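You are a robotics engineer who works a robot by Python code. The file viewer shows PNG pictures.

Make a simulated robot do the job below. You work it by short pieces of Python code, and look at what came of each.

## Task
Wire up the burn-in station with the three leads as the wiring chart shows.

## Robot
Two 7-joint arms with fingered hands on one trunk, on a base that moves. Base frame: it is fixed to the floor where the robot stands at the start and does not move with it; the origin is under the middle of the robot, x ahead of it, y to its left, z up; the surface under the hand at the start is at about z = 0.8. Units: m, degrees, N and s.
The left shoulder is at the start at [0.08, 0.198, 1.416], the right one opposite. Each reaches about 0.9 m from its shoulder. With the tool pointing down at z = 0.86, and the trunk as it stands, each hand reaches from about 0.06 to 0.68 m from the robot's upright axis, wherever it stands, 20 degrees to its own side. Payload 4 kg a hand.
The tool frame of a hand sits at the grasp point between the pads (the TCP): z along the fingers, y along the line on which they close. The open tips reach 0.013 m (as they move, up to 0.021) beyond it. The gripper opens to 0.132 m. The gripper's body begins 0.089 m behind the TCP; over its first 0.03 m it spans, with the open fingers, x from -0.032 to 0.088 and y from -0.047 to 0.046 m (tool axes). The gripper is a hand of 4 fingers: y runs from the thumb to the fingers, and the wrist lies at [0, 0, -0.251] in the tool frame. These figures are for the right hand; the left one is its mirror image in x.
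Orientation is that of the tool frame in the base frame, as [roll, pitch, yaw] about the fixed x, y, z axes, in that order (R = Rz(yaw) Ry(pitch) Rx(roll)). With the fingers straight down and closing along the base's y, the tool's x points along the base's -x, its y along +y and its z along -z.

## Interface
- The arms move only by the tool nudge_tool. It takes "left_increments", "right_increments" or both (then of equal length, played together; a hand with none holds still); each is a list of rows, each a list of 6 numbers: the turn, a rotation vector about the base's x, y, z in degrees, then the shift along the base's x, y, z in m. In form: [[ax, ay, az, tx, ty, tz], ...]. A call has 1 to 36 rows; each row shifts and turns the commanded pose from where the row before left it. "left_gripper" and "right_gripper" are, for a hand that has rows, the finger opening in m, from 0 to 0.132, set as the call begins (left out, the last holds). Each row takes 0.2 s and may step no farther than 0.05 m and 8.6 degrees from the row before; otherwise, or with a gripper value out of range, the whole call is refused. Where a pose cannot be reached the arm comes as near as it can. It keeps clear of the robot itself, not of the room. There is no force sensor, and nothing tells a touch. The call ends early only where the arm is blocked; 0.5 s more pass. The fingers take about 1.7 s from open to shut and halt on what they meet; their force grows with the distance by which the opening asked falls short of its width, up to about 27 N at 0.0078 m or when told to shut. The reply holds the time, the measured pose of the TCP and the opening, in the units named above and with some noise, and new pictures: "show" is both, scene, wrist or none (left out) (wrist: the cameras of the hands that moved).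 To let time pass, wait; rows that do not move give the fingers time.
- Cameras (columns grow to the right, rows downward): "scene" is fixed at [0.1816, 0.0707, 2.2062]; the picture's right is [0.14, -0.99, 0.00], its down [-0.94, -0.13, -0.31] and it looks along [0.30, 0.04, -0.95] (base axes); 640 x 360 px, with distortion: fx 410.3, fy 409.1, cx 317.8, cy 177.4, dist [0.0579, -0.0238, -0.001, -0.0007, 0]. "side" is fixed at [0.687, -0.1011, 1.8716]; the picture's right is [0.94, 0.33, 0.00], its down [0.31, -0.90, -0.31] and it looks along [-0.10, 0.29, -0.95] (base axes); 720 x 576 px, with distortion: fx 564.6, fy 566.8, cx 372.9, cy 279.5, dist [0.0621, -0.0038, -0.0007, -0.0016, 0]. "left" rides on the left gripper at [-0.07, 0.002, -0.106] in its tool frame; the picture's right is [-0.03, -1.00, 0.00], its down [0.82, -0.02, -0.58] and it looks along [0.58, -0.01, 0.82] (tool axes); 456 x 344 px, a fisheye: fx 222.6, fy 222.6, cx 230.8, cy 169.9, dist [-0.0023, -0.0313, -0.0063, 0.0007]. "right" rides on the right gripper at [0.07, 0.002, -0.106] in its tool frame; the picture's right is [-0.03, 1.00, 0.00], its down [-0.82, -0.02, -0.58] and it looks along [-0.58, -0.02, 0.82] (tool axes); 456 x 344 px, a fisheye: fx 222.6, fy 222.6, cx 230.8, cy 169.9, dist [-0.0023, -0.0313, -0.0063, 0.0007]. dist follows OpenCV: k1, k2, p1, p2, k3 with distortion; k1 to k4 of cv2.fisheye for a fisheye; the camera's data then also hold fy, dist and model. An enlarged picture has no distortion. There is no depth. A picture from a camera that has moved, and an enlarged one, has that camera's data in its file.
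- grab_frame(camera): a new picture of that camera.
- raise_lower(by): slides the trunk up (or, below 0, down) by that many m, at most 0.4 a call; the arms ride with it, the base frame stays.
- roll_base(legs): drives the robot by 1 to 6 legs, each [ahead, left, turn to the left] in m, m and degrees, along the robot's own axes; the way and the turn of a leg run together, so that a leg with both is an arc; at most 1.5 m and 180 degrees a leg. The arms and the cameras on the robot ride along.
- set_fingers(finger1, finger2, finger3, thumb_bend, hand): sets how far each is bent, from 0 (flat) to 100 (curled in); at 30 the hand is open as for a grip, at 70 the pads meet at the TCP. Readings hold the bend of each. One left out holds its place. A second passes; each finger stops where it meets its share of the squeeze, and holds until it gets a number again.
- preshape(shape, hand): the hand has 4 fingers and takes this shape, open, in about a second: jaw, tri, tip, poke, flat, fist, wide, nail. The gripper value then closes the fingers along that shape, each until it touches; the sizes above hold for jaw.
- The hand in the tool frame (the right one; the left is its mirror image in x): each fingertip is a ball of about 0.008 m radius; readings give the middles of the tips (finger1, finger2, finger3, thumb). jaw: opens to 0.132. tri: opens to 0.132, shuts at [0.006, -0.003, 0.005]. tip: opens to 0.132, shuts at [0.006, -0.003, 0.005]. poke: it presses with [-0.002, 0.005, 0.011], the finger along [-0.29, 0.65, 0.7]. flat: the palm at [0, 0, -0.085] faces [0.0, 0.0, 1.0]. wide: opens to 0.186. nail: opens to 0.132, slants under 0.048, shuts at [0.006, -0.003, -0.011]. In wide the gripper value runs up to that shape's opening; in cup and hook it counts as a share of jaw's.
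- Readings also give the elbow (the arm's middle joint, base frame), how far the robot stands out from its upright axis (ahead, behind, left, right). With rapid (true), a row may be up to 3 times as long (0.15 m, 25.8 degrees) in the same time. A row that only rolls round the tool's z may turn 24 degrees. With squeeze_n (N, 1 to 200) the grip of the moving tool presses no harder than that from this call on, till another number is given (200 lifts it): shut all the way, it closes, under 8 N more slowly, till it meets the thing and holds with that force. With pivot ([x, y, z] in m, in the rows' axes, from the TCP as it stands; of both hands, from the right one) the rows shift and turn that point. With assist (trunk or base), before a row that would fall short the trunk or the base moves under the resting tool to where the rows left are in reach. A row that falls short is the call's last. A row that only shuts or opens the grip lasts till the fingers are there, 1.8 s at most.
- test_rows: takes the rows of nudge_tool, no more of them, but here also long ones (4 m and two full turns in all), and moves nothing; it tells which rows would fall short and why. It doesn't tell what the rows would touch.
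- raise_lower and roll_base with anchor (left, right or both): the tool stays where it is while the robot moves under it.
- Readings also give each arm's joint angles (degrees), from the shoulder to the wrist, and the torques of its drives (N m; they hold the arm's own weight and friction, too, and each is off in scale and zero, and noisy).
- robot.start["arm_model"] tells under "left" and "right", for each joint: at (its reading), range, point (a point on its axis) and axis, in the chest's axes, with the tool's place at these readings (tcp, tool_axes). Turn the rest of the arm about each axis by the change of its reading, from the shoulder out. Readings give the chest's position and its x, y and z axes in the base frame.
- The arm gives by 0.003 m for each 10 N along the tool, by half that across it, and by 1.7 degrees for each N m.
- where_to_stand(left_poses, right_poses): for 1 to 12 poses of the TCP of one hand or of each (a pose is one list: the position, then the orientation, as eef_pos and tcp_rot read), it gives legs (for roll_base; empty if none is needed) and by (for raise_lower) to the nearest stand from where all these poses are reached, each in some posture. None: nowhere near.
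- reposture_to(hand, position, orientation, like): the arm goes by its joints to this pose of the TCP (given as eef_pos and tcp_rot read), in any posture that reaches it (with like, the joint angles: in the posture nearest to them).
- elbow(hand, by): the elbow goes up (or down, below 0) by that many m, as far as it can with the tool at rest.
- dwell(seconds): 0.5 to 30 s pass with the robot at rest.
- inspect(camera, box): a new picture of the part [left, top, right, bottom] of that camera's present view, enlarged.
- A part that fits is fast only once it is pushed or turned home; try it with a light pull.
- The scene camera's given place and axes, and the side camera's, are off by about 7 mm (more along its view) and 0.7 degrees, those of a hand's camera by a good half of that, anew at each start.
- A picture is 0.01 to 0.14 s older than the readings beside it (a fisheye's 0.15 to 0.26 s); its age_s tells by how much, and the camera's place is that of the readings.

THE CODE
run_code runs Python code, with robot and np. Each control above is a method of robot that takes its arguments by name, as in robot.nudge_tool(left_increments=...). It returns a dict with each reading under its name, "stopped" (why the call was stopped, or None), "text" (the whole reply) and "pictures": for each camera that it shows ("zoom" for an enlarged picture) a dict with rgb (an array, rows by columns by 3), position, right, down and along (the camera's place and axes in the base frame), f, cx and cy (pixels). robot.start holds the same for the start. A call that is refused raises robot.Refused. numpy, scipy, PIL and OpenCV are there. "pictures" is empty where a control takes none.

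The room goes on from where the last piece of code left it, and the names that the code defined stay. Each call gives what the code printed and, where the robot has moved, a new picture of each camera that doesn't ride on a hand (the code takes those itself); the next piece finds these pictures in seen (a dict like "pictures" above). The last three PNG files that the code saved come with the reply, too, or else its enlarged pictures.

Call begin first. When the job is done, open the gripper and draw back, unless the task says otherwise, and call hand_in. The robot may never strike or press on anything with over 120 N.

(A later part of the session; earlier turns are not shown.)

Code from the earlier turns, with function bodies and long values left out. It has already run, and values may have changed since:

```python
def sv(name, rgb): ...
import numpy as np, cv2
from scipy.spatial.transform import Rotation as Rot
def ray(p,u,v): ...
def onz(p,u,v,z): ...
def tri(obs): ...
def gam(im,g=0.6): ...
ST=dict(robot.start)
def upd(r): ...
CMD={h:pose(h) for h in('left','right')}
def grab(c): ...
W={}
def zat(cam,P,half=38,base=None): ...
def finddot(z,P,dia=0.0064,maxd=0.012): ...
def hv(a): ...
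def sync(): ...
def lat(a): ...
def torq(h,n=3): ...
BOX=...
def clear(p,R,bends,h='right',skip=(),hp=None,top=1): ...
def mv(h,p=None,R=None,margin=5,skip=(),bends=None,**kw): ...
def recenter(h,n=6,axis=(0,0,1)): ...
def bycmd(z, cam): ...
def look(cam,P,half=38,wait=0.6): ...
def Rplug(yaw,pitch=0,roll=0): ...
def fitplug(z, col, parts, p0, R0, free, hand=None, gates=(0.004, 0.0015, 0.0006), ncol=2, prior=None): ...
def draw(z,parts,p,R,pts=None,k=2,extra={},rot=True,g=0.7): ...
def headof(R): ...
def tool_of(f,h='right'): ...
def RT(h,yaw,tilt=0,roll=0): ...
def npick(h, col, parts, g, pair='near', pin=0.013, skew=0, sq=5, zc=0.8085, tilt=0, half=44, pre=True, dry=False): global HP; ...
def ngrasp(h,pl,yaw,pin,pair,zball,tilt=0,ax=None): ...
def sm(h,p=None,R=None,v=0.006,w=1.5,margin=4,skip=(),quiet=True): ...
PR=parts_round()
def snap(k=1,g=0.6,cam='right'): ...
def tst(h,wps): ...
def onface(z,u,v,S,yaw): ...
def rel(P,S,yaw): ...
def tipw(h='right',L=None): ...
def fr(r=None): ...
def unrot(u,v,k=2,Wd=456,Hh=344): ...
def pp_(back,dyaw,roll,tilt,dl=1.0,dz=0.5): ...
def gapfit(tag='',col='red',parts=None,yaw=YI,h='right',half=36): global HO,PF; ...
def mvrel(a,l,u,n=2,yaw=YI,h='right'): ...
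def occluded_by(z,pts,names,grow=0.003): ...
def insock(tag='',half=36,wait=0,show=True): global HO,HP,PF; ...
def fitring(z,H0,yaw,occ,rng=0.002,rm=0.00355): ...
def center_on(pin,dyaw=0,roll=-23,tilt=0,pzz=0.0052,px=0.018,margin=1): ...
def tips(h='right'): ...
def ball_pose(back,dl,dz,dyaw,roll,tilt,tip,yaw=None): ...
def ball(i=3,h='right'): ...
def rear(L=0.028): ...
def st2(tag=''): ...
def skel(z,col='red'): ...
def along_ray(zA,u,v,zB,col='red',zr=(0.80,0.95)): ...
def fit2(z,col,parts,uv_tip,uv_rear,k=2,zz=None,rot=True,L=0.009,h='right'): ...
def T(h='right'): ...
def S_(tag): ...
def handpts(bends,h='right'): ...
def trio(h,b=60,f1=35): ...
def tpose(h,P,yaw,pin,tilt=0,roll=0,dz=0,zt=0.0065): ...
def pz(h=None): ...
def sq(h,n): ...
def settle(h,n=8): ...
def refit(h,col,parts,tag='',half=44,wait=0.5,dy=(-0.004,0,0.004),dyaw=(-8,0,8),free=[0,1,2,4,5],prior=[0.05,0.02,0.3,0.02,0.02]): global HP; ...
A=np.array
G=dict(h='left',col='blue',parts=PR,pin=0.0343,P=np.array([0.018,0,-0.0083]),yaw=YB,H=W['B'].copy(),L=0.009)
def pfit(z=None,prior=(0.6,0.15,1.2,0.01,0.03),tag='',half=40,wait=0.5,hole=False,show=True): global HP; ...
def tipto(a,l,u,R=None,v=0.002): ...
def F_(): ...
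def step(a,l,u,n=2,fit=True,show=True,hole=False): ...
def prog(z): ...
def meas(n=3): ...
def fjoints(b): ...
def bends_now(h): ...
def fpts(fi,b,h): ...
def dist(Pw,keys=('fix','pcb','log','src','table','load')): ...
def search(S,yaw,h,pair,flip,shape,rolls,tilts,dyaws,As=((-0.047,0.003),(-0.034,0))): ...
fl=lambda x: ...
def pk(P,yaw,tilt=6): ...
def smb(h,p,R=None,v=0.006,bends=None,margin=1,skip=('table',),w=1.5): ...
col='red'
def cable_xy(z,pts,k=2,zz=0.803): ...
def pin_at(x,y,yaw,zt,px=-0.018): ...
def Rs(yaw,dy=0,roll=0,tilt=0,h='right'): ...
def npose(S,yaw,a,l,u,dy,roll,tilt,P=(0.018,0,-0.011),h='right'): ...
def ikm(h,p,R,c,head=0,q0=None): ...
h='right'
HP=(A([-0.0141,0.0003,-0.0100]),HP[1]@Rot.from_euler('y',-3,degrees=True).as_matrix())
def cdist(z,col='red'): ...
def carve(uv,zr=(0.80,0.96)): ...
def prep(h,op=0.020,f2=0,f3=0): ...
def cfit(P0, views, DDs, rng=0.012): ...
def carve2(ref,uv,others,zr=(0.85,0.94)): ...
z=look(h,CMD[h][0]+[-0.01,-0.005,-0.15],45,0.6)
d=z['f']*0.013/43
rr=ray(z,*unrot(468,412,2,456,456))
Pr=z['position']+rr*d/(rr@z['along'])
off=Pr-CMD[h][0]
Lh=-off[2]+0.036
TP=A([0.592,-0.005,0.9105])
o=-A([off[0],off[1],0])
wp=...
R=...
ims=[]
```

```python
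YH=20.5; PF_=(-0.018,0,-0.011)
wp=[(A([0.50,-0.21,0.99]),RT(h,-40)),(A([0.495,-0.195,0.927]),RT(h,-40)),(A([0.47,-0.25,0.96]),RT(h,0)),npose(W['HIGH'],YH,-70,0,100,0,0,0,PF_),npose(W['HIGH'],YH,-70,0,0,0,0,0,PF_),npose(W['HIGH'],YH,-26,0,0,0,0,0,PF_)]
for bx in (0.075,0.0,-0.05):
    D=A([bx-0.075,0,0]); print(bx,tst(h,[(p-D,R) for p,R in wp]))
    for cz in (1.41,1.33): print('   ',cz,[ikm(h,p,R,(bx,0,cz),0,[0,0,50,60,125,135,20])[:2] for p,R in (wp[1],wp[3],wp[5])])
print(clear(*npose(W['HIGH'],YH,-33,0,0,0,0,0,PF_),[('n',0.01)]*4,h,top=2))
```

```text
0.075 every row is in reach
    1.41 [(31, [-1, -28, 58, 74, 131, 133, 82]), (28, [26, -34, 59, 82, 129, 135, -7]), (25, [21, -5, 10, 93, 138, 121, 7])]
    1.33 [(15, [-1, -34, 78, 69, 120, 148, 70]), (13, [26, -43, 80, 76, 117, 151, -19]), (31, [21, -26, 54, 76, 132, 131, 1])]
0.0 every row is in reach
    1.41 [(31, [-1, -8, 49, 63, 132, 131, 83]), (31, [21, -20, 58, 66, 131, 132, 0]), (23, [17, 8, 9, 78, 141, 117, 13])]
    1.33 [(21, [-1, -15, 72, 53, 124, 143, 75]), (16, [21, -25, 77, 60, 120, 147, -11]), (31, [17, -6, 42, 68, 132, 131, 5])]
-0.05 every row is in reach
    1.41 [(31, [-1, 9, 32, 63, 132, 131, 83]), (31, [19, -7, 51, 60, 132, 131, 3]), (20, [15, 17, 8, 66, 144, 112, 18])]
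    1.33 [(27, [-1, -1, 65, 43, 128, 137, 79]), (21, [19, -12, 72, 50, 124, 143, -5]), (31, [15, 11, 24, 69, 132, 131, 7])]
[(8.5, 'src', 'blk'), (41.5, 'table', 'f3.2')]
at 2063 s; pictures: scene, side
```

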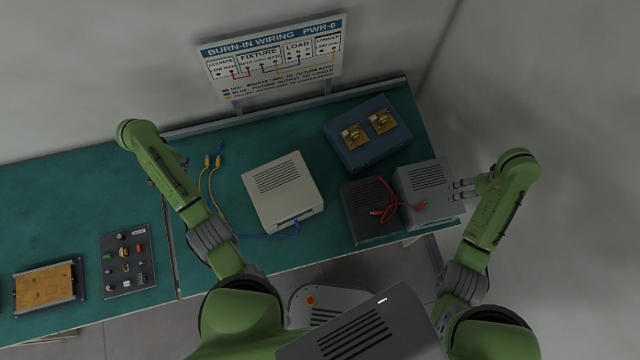

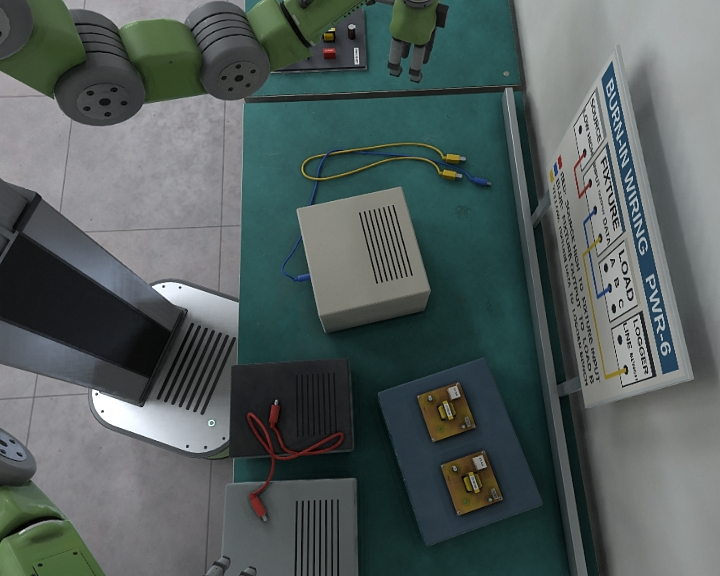

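```python
upd(robot.roll_base(legs=[[-0.09,0,0]])); sync(); print(ST['robot x, y, heading'],CMD[h][0])
sq(h,27); upd(robot.preshape(shape='nail',hand=h)); upd(robot.nudge_tool(right_increments=[[0]*6],right_gripper=0.020)); settle(h)
mv(h,*npose(W['HIGH'],YH,-100,-20,110,0,0,0,PF_),quiet=True); mv(h,*npose(W['HIGH'],YH,-100,-20,15,0,0,0,PF_),quiet=True); recenter(h,4)
upd(robot.dwell(seconds=0.5)); sv('a.png',snap(2,0.5)); obs=[]
for a,l,u in [(-100,-20,40),(-70,10,20),(-48,0,25)]:
    mv(h,*npose(W['HIGH'],YH,a,l,u,0,0,0,PF_),quiet=True); z=look(h,W['HIGH'],40); d=finddot(z,W['HIGH'],0.0064,0.008); print(d)
    if d: obs.append((z,d[1],d[2])); print(rel(onface(z,d[1],d[2],W['HIGH'],YH),W['HIGH'],YH))
sv('b.png',draw(z,None,None,None,k=1,extra={'h':W['HIGH']}))
```

```text
[-0.0139, -0.0027, -0.0] [ 0.4596 -0.3422  1.0491]
recenter [ 0.7 -1.4 -0.3] [ 0.08  0.08 -0.1 ] sd [0.4 0.6 0.6]
(np.float64(19.60850819657552), np.float64(218.97318744124595), np.float64(196.6188061769943), np.float64(6.555715959309256))
[ 0.    3.68 -2.13]
(np.float64(14.712999599535133), np.float64(208.40392899279652), np.float64(204.0592473612999), np.float64(6.524843691409452))
[ 0.    2.33 -0.78]
(np.float64(16.08165209974153), np.float64(211.39162928269735), np.float64(211.75250355527743), np.float64(6.5186817957375105))
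[-0.    2.33 -0.62]
at 2081 s; pictures: scene, side, a.png, b.png
```

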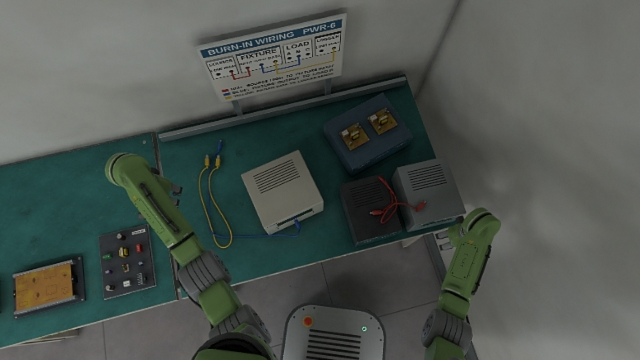

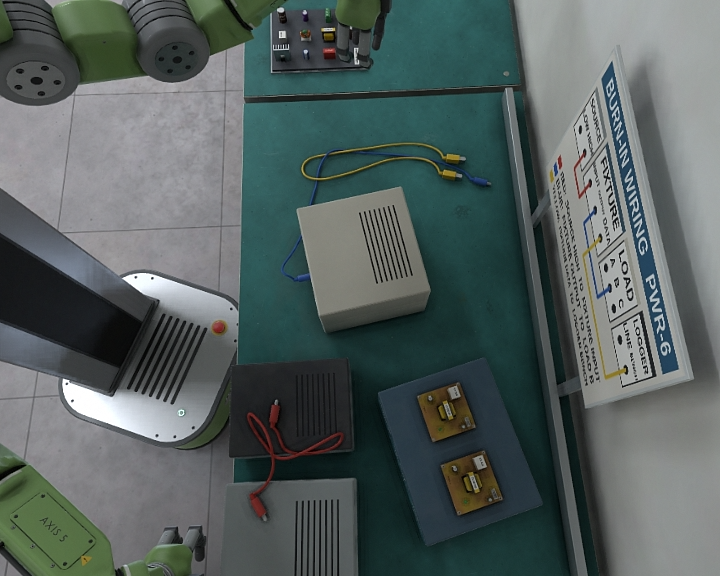

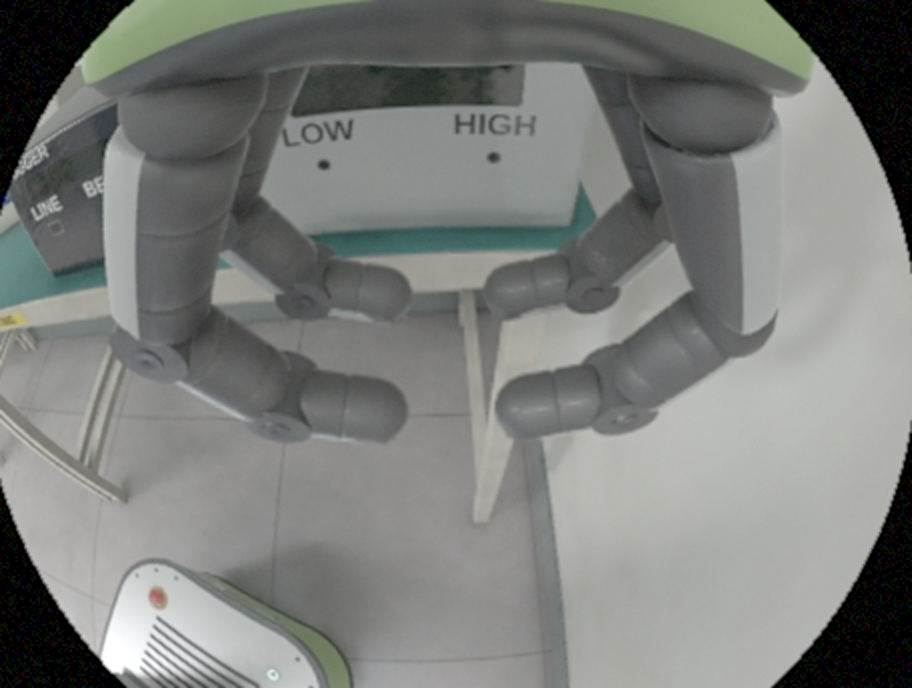

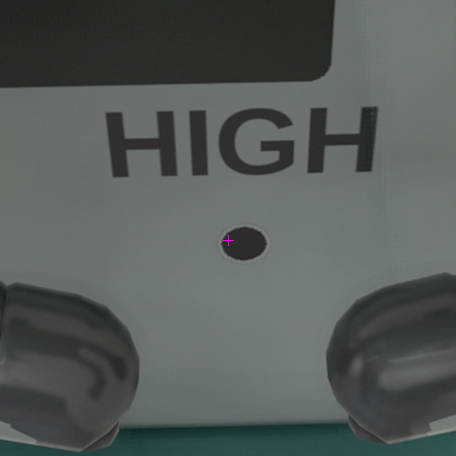

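```python
X,res=tri(obs); print(rel(X,W['HIGH'],YH),res*1000); HH=onface(z,d[1],d[2],W['HIGH'],YH)
mv(h,*npose(W['HIGH'],YH,-100,-20,15,0,0,0,PF_),quiet=True); upd(robot.dwell(seconds=0.5)); c=bycmd(grab(h),h)
for u,v in [(532,450),(545,660)]: print('wall foot',np.round(onz(c,*unrot(u,v,2,456,344),0.0),3))
mv(h,*npose(W['HIGH'],YH,-100,-20,140,0,0,0,PF_),quiet=True); ZS=0.931
mv(h,[0.515,-0.215,0.975],RT(h,-40),quiet=True)
z=look(h,[0.515,-0.215,ZS],60); sv('a.png',draw(z,None,None,None))
```

```text
[-2.69  2.64  0.91] [1.0559 0.3102 0.7521]
wall foot [ 0.758 -0.407  0.   ]
wall foot [ 0.302 -0.567  0.   ]
at 2087 s; pictures: scene, side, a.png
```

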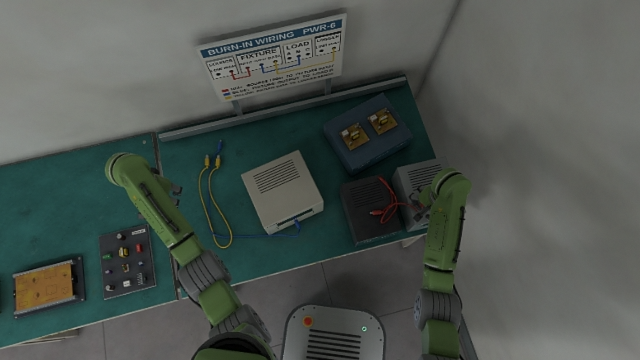

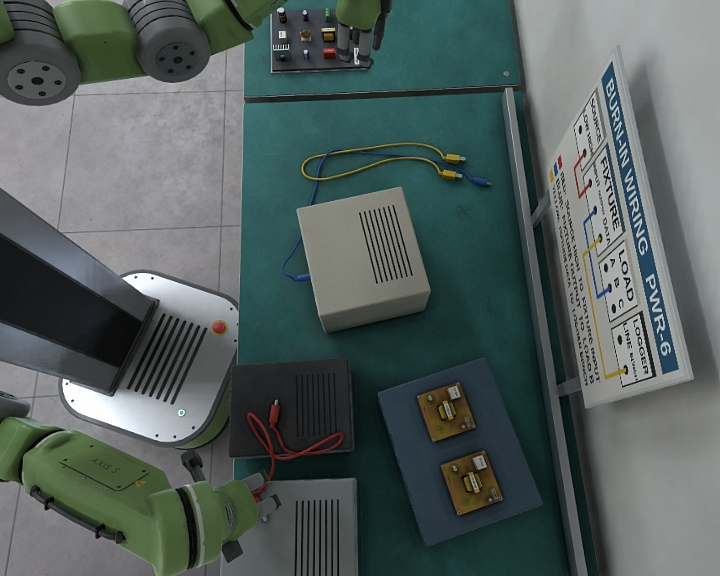

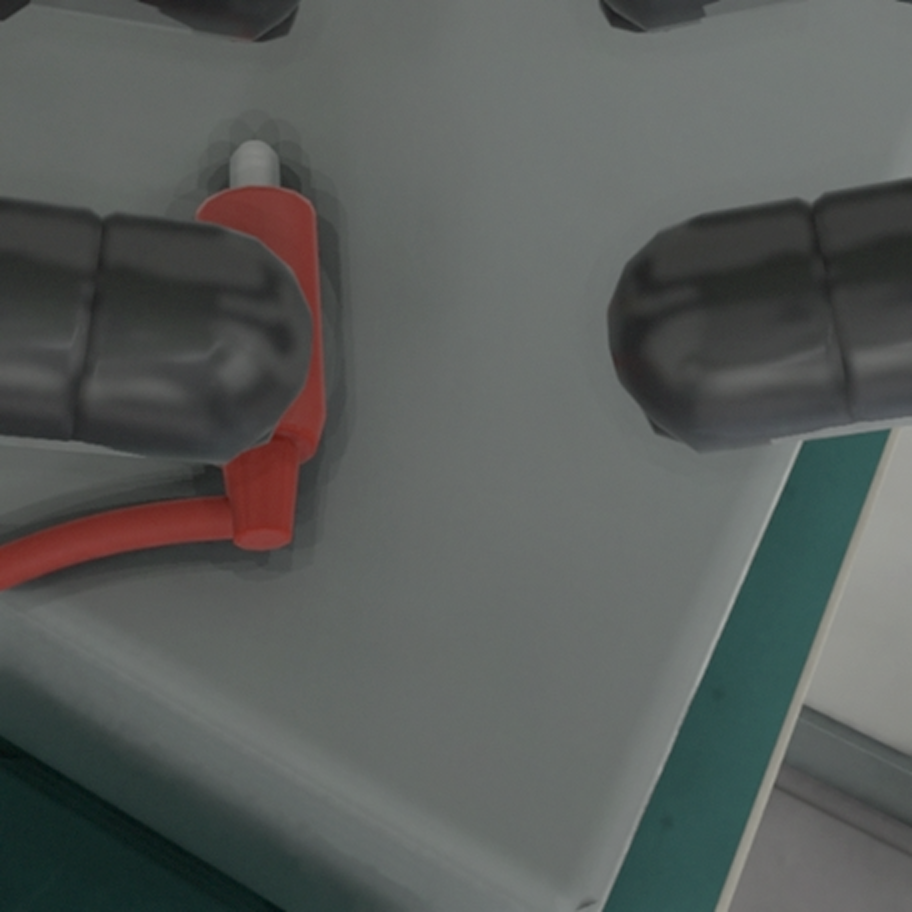

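```python
BOX['wallR']=(A([0.53,-0.487,1.2])+lat(19.3)*0.05,np.c_[hv(19.3),lat(19.3),[0,0,1]],A([1.5,0.05,1.2]))
ZP=ZS+0.0065
g=fit2(z,col,PR,(255,146),(262,450),zz=ZP); yw=headof(g['R'])[0]
p,R=ngrasp(h,g['p'],yw,0.009,'near',ZS+0.0082); mv(h,p+[0,0,0.035],R,quiet=True); recenter(h,4)
z=look(h,g['p']-hv(yw)*0.015,44); g=fitplug(z,col,PR,g['p'],g['R'],[0,1,2,5],hand=h,prior=[0.02,0.02,0.5,0.02]); print(g['p'],headof(g['R']),g['n'],g['rms']); g['p'][2]=ZP
ims=[]; z,fa=npick(h,col,PR,g,'near',0.009,zc=ZS+0.0082,dry=True); print(pz(),CMD[h][0]); ims.append(draw(z,PR,fa['p'],fa['R'],k=1))
upd(robot.nudge_tool(right_increments=[[0]*6],right_gripper=0.0,squeeze_n=5)); settle(h); z,f=refit(h,col,PR,'shut',dy=(0,),dyaw=(0,))
sv('a.png',np.hstack(ims))
```

```text
[ 0.5452 -0.2129  0.9375] -36.4 166 0.15
recenter [-0.1 -0.5 -1. ] [-0.26  0.03 -0.18] sd [0.4 0.4 0.4]
[ 0.5445 -0.213   0.9368] (np.float64(-36.511902254797725), np.float64(0.0)) 537 0.10879853620880561
  in tool: front mm [ 8.98  0.57 10.7 ] axis [-1.    -0.002 -0.   ] pitch(up+) 0.0 n 599 rms 0.13
  in tool: front mm [10.24  0.02 -3.3 ] axis [-1. -0. -0.] pitch(up+) 0.0 n 600 rms 0.19
1.5 [-0.3  0.1  0.3] meas z 0.9297 plug in tool [ 7.44  0.66 -6.72] tips z [-0.0106 -0.0109 -0.0112 -0.0107]
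0.3 [-0.3  0.1  0.4] meas z 0.9291 plug in tool [ 6.97 -0.09 -7.16] tips z [-0.0106 -0.0109 -0.0112 -0.0107]
-0.9 [-0.3  0.   0.3] meas z 0.928 plug in tool [ 7.58 -0.02 -8.4 ] tips z [-0.0106 -0.0109 -0.0112 -0.0107]
-2.1 [-0.4  0.   0.4] meas z 0.9274 plug in tool [ 7.93 -0.07 -8.99] tips z [-0.0106 -0.0109 -0.0112 -0.0107]
-3.3 [-1.3 -0.2 -1.1] meas z 0.9269 plug in tool [ 8.22 -0.22 -9.45] tips z [-0.0106 -0.0109 -0.0112 -0.0107]
-4.5 [-4.2 -0.2 -1.7] meas z 0.9275 plug in tool [ 8.09 -0.33 -9.68] tips z [-0.0106 -0.0109 -0.011  -0.0107]
(np.float64(-9.68), np.float64(9.9)) [ 0.5511 -0.2171  0.9237]
shut  in tool: front mm [  8.14  -0.01 -10.71] axis [-1.     0.004 -0.011] pitch(up+) 0.6 n 327 rms 0.14
     pz (np.float64(-10.6), np.float64(9.9)) tips [[-17.5, 5.9, -12.3], [-17.9, -6.1, -12.6]]
at 2110 s; pictures: scene, side, a.png
```

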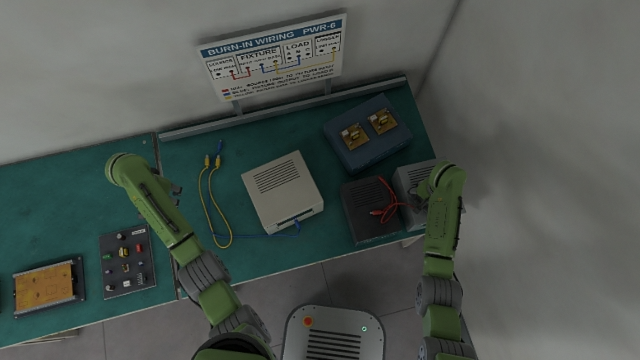

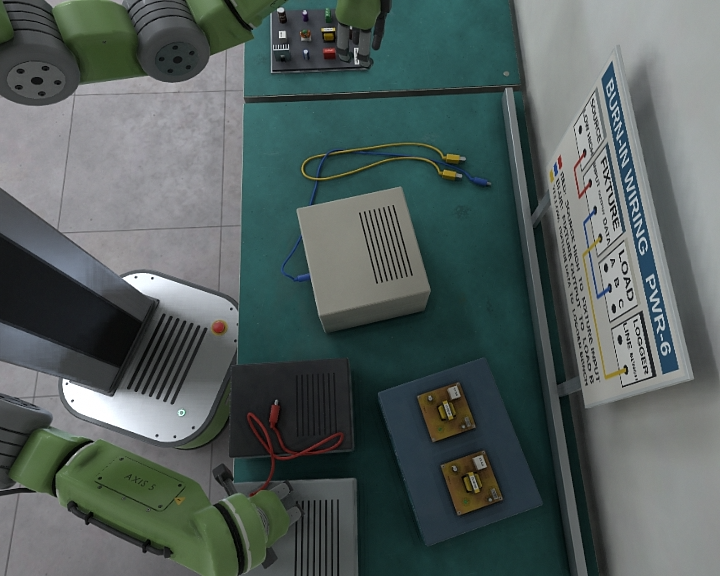

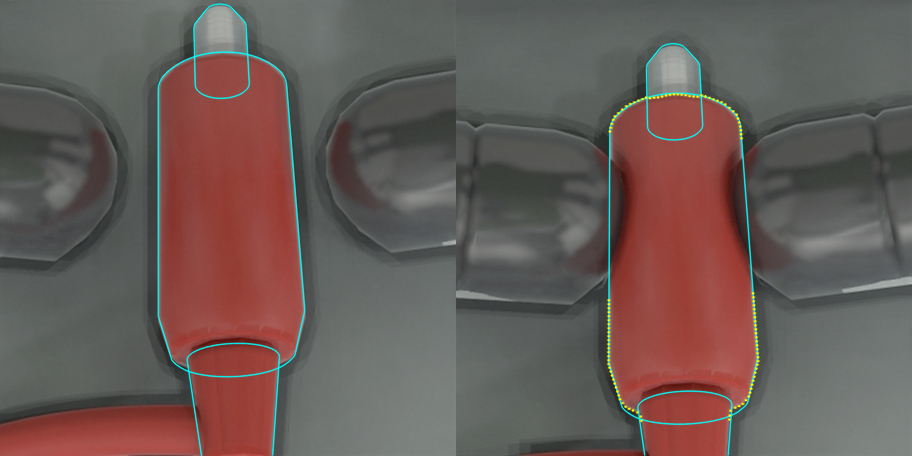

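```python
ims=[]; zt=0.9305
def pin_at(x,y,yaw,zt,px=0.018): R=RT(h,yaw); return np.r_[(A([x,y,0])-R@[px,0,0])[:2],zt],R
sm(h,np.r_[CMD[h][0][:2],zt],v=0.001,margin=-9); sm(h,*pin_at(0.545,-0.252,-88,zt),v=0.003,w=2.0,margin=-5); z,f=refit(h,col,PR,'moved',dy=(0,),dyaw=(0,))
sm(h,np.r_[CMD[h][0][:2],0.9278],v=0.001,margin=-9); upd(robot.nudge_tool(right_increments=[[0]*6],right_gripper=0.020)); settle(h)
sm(h,CMD[h][0]+[0,0,0.03],v=0.005,margin=-9)
g=dict(p=np.r_[f['p'][:2],ZP],R=Rplug(headof(f['R'])[0])); yw=headof(g['R'])[0]
p,R=ngrasp(h,g['p'],yw,0.033,'far',ZS+0.0082); mv(h,p+[0,0,0.03],R,quiet=True)
z=look(h,g['p']-hv(yw)*0.03,55); g=fitplug(z,col,PR,g['p'],g['R'],[0,1,5],hand=h,gates=(0.006,0.002,0.0007)); print(g['p'],headof(g['R']),g['n'],g['rms']); ims.append(draw(z,PR,g['p'],g['R'],k=1)); sv('a.png',np.hstack(ims)); sv('b.png',snap(2,0.5))
```

```text
moved  in tool: front mm [  8.17   0.03 -10.34] axis [-1.     0.005 -0.024] pitch(up+) 1.4 n 328 rms 0.15
     pz (np.float64(-10.11), np.float64(9.8)) tips [[-17.5, 5.9, -12.3], [-17.9, -6.1, -12.6]]
[ 0.5445 -0.2619  0.9375] (np.float64(-85.43155138030883), np.float64(0.0)) 316 0.13053946020591842
at 2129 s; pictures: scene, side, a.png, b.png
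```

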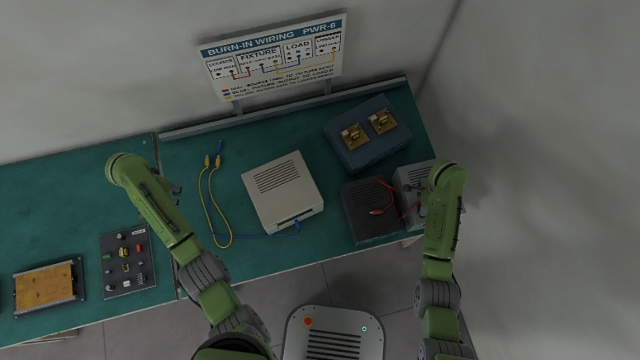

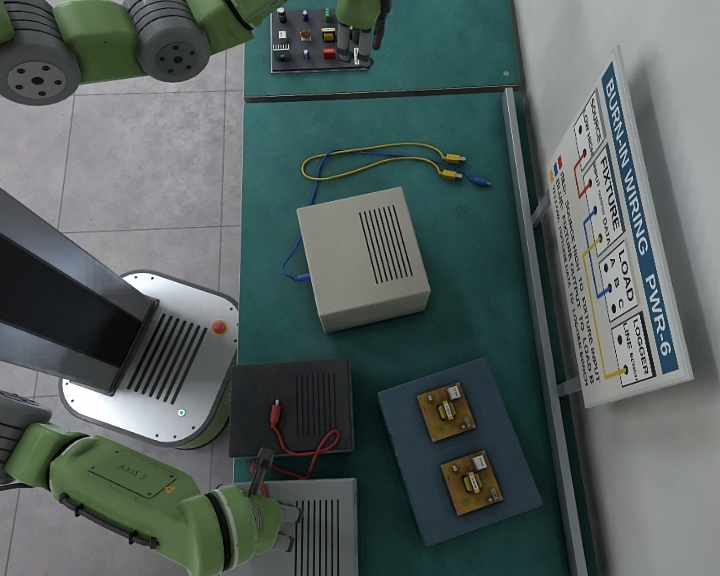

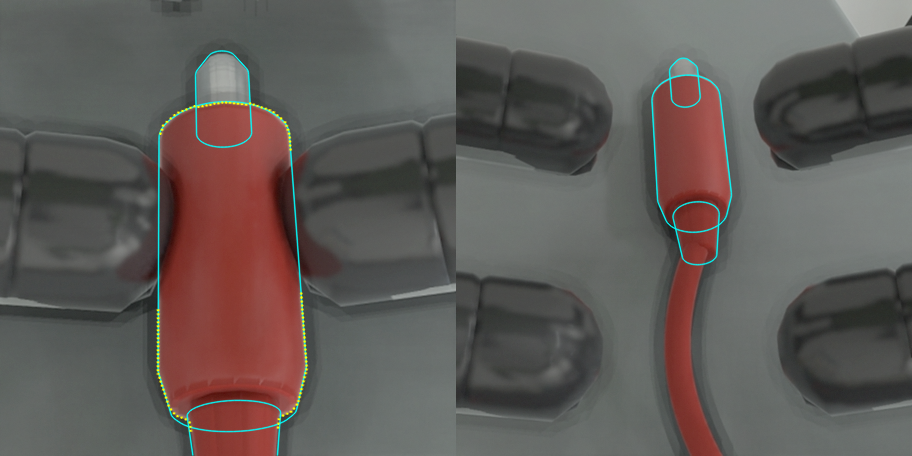

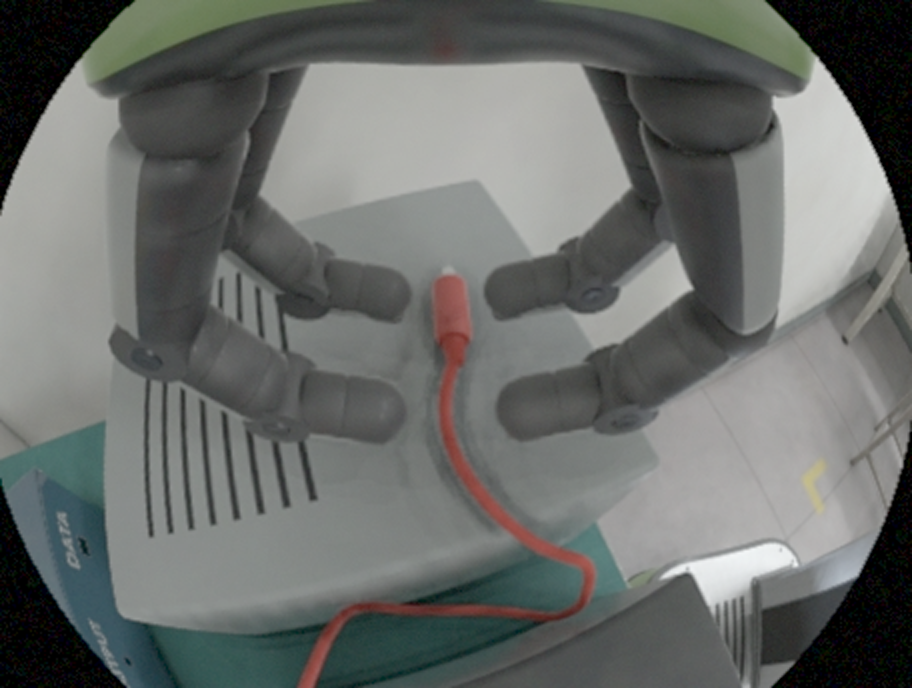

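```python
ims=[]; z,fa=npick(h,col,PR,g,'far',0.0325,zc=ZS+0.0072,dry=True); print(pz(),CMD[h][0]); ims.append(draw(z,PR,fa['p'],fa['R'],k=1))
upd(robot.nudge_tool(right_increments=[[0]*6],right_gripper=0.0,squeeze_n=6)); print(settle(h)); z,f=refit(h,col,PR,'shut',dy=(0,),dyaw=(0,))
sm(h,CMD[h][0]+[0,0,0.018],v=0.002,margin=-9); z,f=refit(h,col,PR,'up',dy=(0,),dyaw=(0,))
sv('a.png',np.hstack(ims)); sv('b.png',snap(2,0.5))
```

```text
in tool: front mm [-50.44   0.7    9.7 ] axis [-1.    -0.004 -0.   ] pitch(up+) 0.0 n 409 rms 0.13
  in tool: front mm [-48.29  -0.2   -4.3 ] axis [-1.    -0.014 -0.   ] pitch(up+) 0.0 n 411 rms 0.26
1.5 [-0.9 -0.1  0.5] meas z 0.9286 plug in tool [-53.14   0.03  -7.2 ] tips z [-0.0112 -0.0111 -0.0107 -0.0099]
0.3 [-1.5 -0.3  1.3] meas z 0.9279 plug in tool [-54.13  -0.18  -7.69] tips z [-0.0112 -0.0111 -0.0107 -0.0099]
-0.9 [ 0.3 -0.2 -0.8] meas z 0.928 plug in tool [-53.79  -0.4   -8.49] tips z [-0.0112 -0.0111 -0.0107 -0.0112]
-2.1 [-1.5  0.3 -1.4] meas z 0.9276 plug in tool [-54.54   0.33  -8.91] tips z [-0.0112 -0.0111 -0.0107 -0.0112]
-3.3 [-1.7  0.5 -3.4] meas z 0.9275 plug in tool [-54.56   0.08  -8.92] tips z [-0.0112 -0.0111 -0.0107 -0.0112]
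(np.float64(-8.92), np.float64(36.6)) [ 0.5417 -0.2092  0.9239]
[[17.8, 7.4, -11.1], [-18.6, 9.6, -11.3], [-17.5, -9.8, -12.1], [18.8, -9.2, -10.2]]
shut  in tool: front mm [-54.22  -0.11 -10.18] axis [-1.     0.01   0.019] pitch(up+) -1.1 n 267 rms 0.05
     pz (np.float64(-10.88), np.float64(36.2)) tips [[-18.6, 9.6, -11.3], [-17.5, -9.8, -12.1]]
up  in tool: front mm [-56.46  -0.46  -5.27] axis [-0.997  0.006  0.082] pitch(up+) -4.7 n 239 rms 0.03
     pz (np.float64(-8.44), np.float64(38.6)) tips [[-18.6, 9.6, -11.3], [-17.5, -9.8, -12.1]]
at 2145 s; pictures: scene, side, a.png, b.png
```

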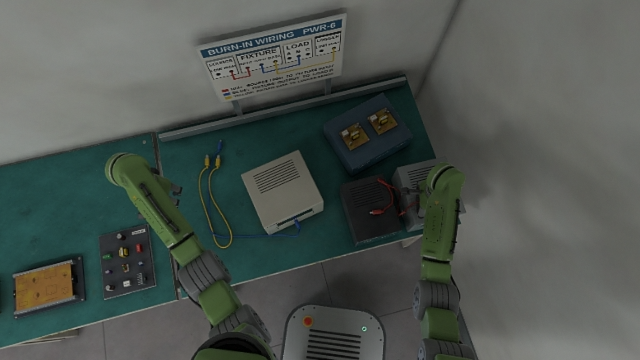

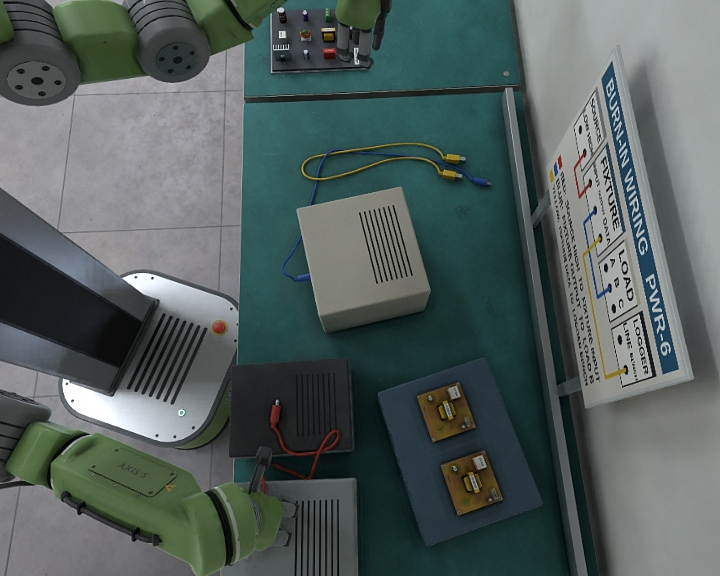

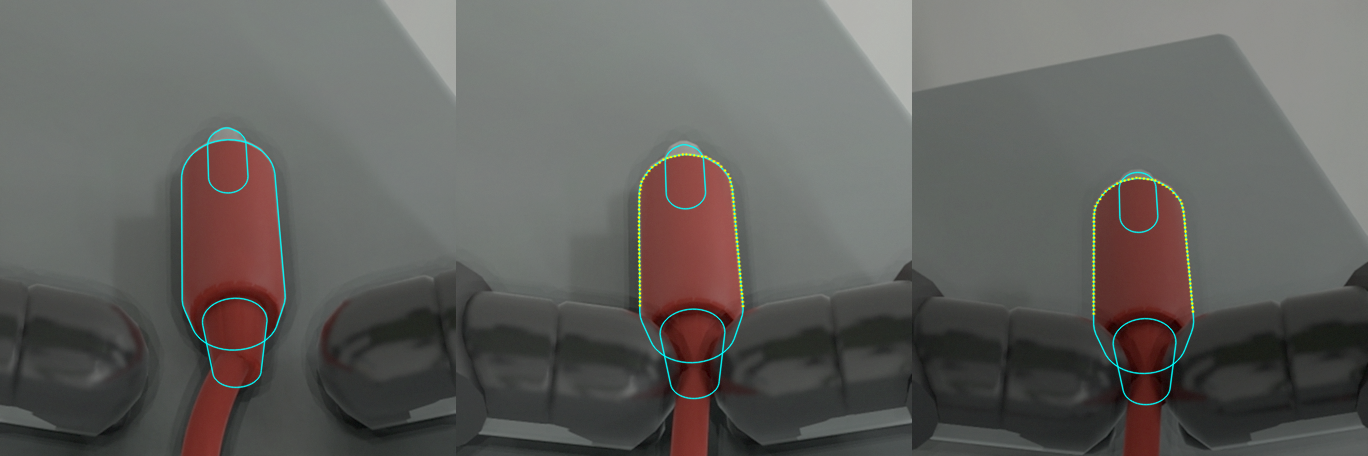

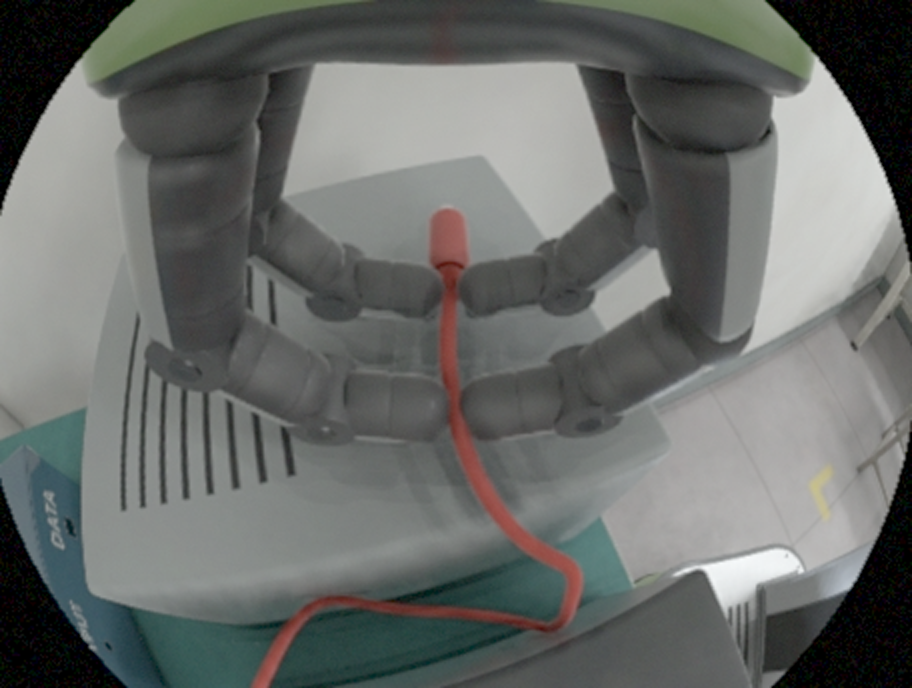

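```python
ims=[]; PFm=(-0.018,0,-0.011)
wp=[(A([0.50,-0.24,0.965]),RT(h,-45)),npose(HH,YH,-70,-15,125,-15,0,0,PFm),npose(HH,YH,-72,0,60,0,0,0,PFm),npose(HH,YH,-68,0,0,0,0,0,PFm)]
print(tst(h,wp))
for i,(p,R) in enumerate(wp):
    sm(h,p,R,v=0.005,w=1.8)
    if i in(1,3):
        z,f=refit(h,col,PR,str(i),dy=(0,),dyaw=(0,))
        if f['n']<120: break
sv('a.png',np.hstack(ims)); sv('b.png',snap(2,0.5))
```

```text
every row is in reach
1  in tool: front mm [-55.93  -0.49  -1.48] axis [-0.984  0.003  0.176] pitch(up+) -10.1 n 207 rms 0.03
     pz (np.float64(-8.27), np.float64(38.5)) tips [[-18.6, 9.6, -11.3], [-17.5, -9.8, -12.1]]
3  in tool: front mm [-54.21  -0.19  -3.57] axis [-0.989  0.008  0.146] pitch(up+) -8.4 n 214 rms 0.04
     pz (np.float64(-8.91), np.float64(36.6)) tips [[-18.4, 8.9, -11.1], [-17.5, -9.8, -12.1]]
at 2168 s; pictures: scene, side, a.png, b.png
```

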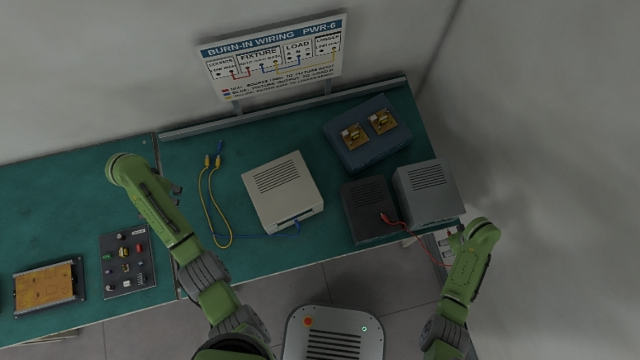

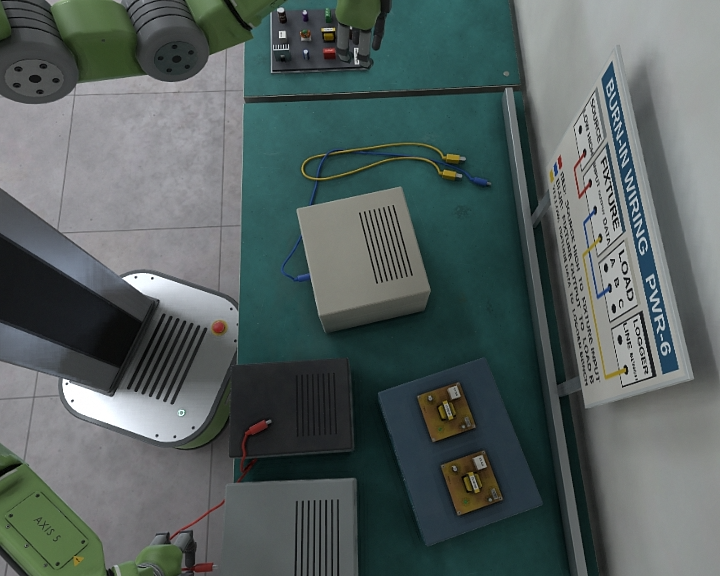

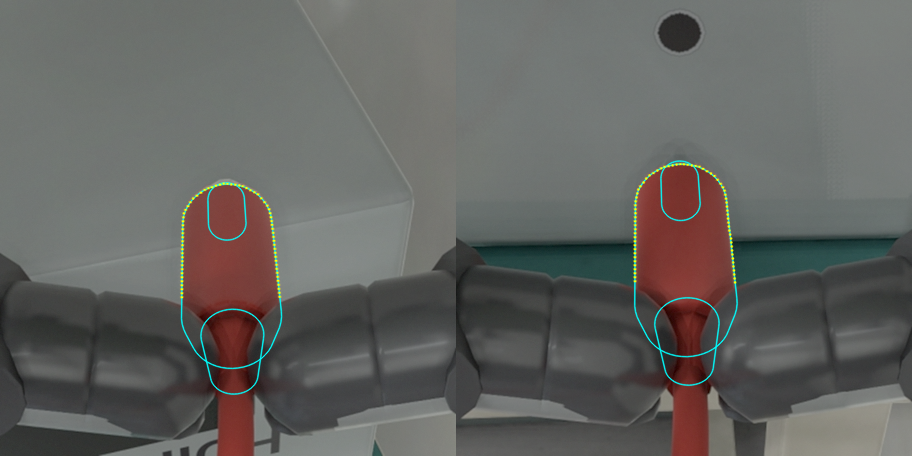

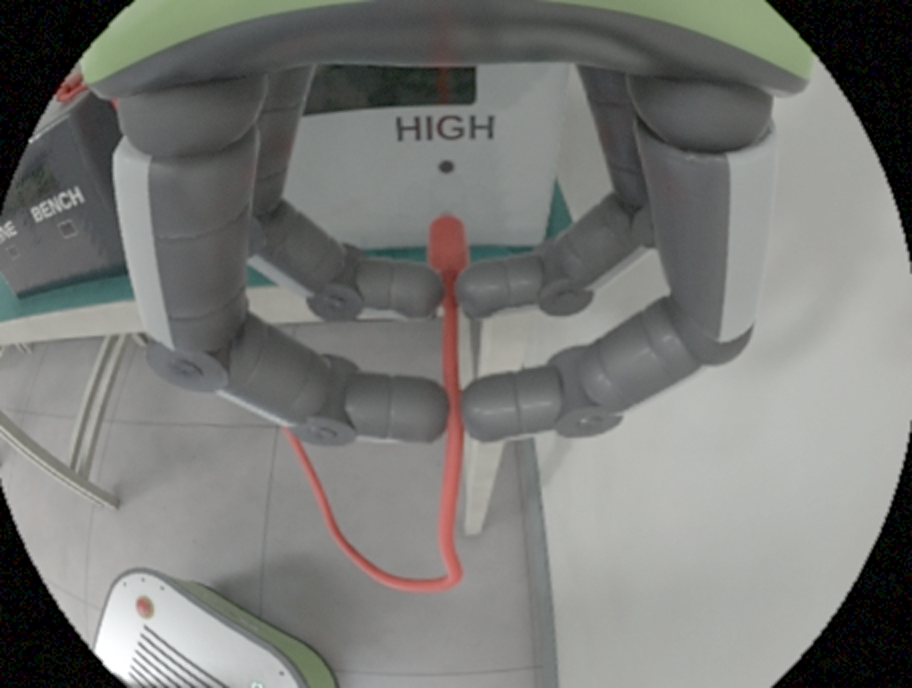

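```python
G.update(h='right',col='red',parts=PR,pin=0.0366,P=A([-0.018,0,-0.009]),yaw=YH,H=HH.copy(),L=0.009); PRI=(1.0,0.15,1.5,0.01,0.03)
ims=[]; recenter(h,2)
tipto(-11,0,-4); z,f=pfit(prior=PRI,hole='HIGH',tag='near')
tipto(-7,0,4.6); z,f=pfit(prior=PRI,tag='ray',show=False)
tipto(-4.5,0,2.8); z,f=pfit(prior=PRI,tag='ray'); t0=torq(h,2)
for i in range(4):
    z,f=step(1.3,0,-0.9,show=i>1)
    if F_()[0]>1.2: break
sv('a.png',np.hstack(ims))
```

```text
recenter [-1.4 -1.   2.1] [0.2  0.18 0.2 ] sd [0.  0.3 0.5]
near tip [-8.87 -0.57 -4.88] pitch -0.4 dyaw 0.6 slip [ 2.48 -0.63 -5.63] n 237 0.03 hole [-0.    2.93  0.72] dia 6.59
ray tip [-7.06  0.05  4.53] pitch -1.2 dyaw 0.5 slip [ 1.62 -0.62 -5.37] n 237 0.05 
ray tip [-4.76 -0.04  3.45] pitch 0.3 dyaw 0.6 slip [ 1.43 -0.64 -5.93] n 235 0.05 
(1.3, 0, -0.9) F [-0.29 -0.22  0.18] tips [[8.9, -11.1], [-9.8, -12.1]]  tip [-3.53 -0.    2.74] pitch 0.8 dyaw 0.5 slip [ 1.21 -0.64 -6.2 ] n 237 0.06 
(1.3, 0, -0.9) F [ 0.57  0.26 -0.64] tips [[8.9, -11.1], [-9.8, -12.1]]  tip [-2.36 -0.    2.19] pitch 1.8 dyaw 0.6 slip [ 1.04 -0.65 -6.62] n 236 0.06 
(1.3, 0, -0.9) F [ 0.31  0.32 -0.33] tips [[8.9, -11.1], [-9.8, -12.1]]  tip [-1.35  0.04  2.28] pitch 4.6 dyaw 0.5 slip [ 0.71 -0.62 -7.84] n 238 0.06 
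(1.3, 0, -0.9) F [ 1.03  0.29 -0.94] tips [[8.9, -11.1], [-9.8, -12.1]]  tip [-0.32  0.05  1.73] pitch 5.1 dyaw 0.4 slip [ 0.09 -0.6  -7.94] n 241 0.06
at 2185 s; pictures: scene, side, a.png
```

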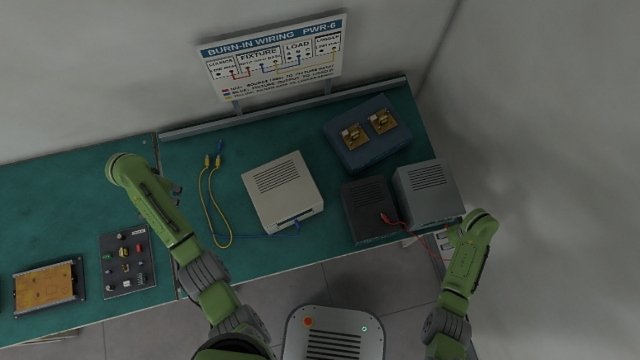

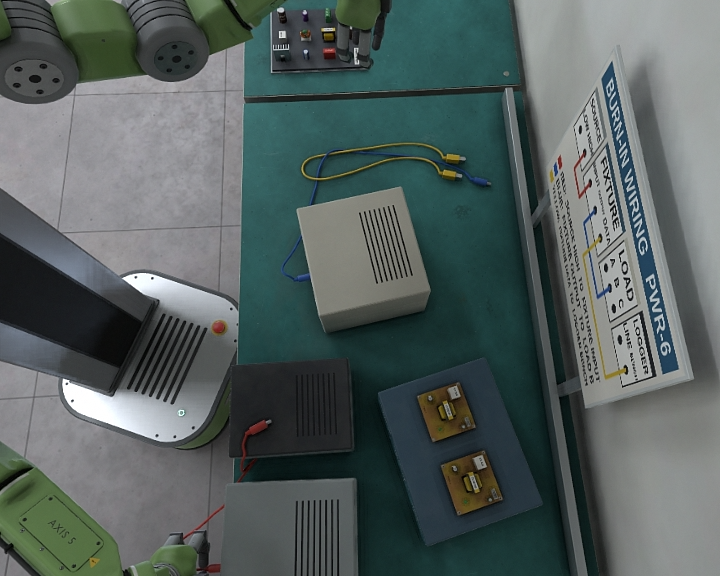

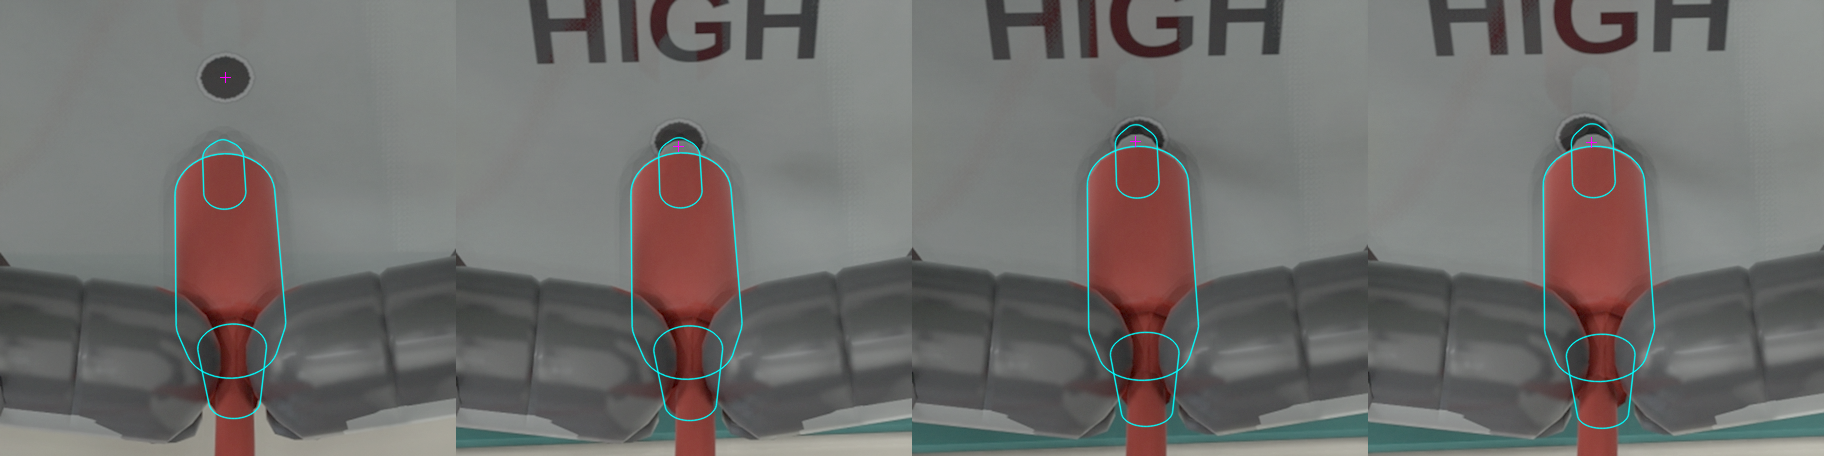

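```python
def pfit(z=None,prior=None,tag='',half=40,wait=0.5,hole=False,show=True,free=(1,4,5)):
    global HP
    h=G['h']; p,R=CMD[h]
    if z is None: z=look(h,tipw(h,-0.010),half,wait)
    parts=[q+[G['pin'],0,0] for q in G['parts']]; best=None
    for dp in (0,-5,5,10):
        RR=R@HP[1]@Rot.from_euler('y',dp,degrees=True).as_matrix()
        try: f=fitplug(z,G['col'],parts,p+R@G['P'],RR,list(free),hand=h,gates=(0.003,0.001,0.0005),prior=[0.05 if i<3 else 0.01 for i in free],ncol=1)
        except Exception as e: continue
        if not f['n']: continue
        sc=f['n']*(1-min(f['rms'],0.45)/0.5)
        if best is None or sc>best[0]*1.03: best=(sc,f)
    f=best[1]; f['p']=f['p']+f['R'][:,0]*G['pin']; HP=tool_of(f,h); s=''
    if hole:
        d=finddot(z,G['H'],0.0064,0.004)
        if d: G['H']=onface(z,d[1],d[2],G['H'],G['yaw']); s='hole %s dia %.2f'%(rel(G['H'],W[hole],G['yaw']),d[3])
    a=f['R'][:,0]
    print(tag,'tip',rel(tipw(h,G['L']),G['H'],G['yaw']),'pitch %.1f dyaw %.1f'%(np.degrees(np.arcsin(a[2])),np.degrees(np.arctan2(a[1],a[0]))-G['yaw']),'n',f['n'],'%.2f'%f['rms'],s)
    if show: ims.append(draw(z,G['parts'],f['p'],f['R'],None,k=1,extra={'h':G['H']},g=0.6))
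    return z,f
ims=[]; G['pin']=0.036; pfit(z)
step(0.7,-0.7,-0.3); step(1.0,0,-0.7); step(1.0,0,-0.6); print(meas(1))
sv('a.png',np.hstack(ims))
```

```text
tip [-1.82  0.24  0.02] pitch -7.1 dyaw -0.6 n 241 0.16 
(0.7, -0.7, -0.3) F [ 0.67  0.62 -0.54] tips [[8.9, -11.1], [-9.8, -12.1]]  tip [-1.11 -0.48 -0.21] pitch -7.0 dyaw -0.5 n 241 0.16 
(1.0, 0, -0.7) F [ 0.94  0.49 -0.94] tips [[8.9, -11.1], [-9.8, -12.1]]  tip [-0.11 -0.46 -0.89] pitch -7.0 dyaw -0.6 n 241 0.16 
(1.0, 0, -0.6) F [ 3.92  0.54 -1.77] tips [[8.5, -12.1], [-9.8, -12.1]]  tip [ 1.03  0.42 -0.05] pitch -5.1 dyaw -1.6 n 253 0.17 
(array([-61.8,  -1.6,  -6.9]), array([ 0.3, -0. ,  0.2]))
at 2189 s; pictures: scene, side, a.png
```

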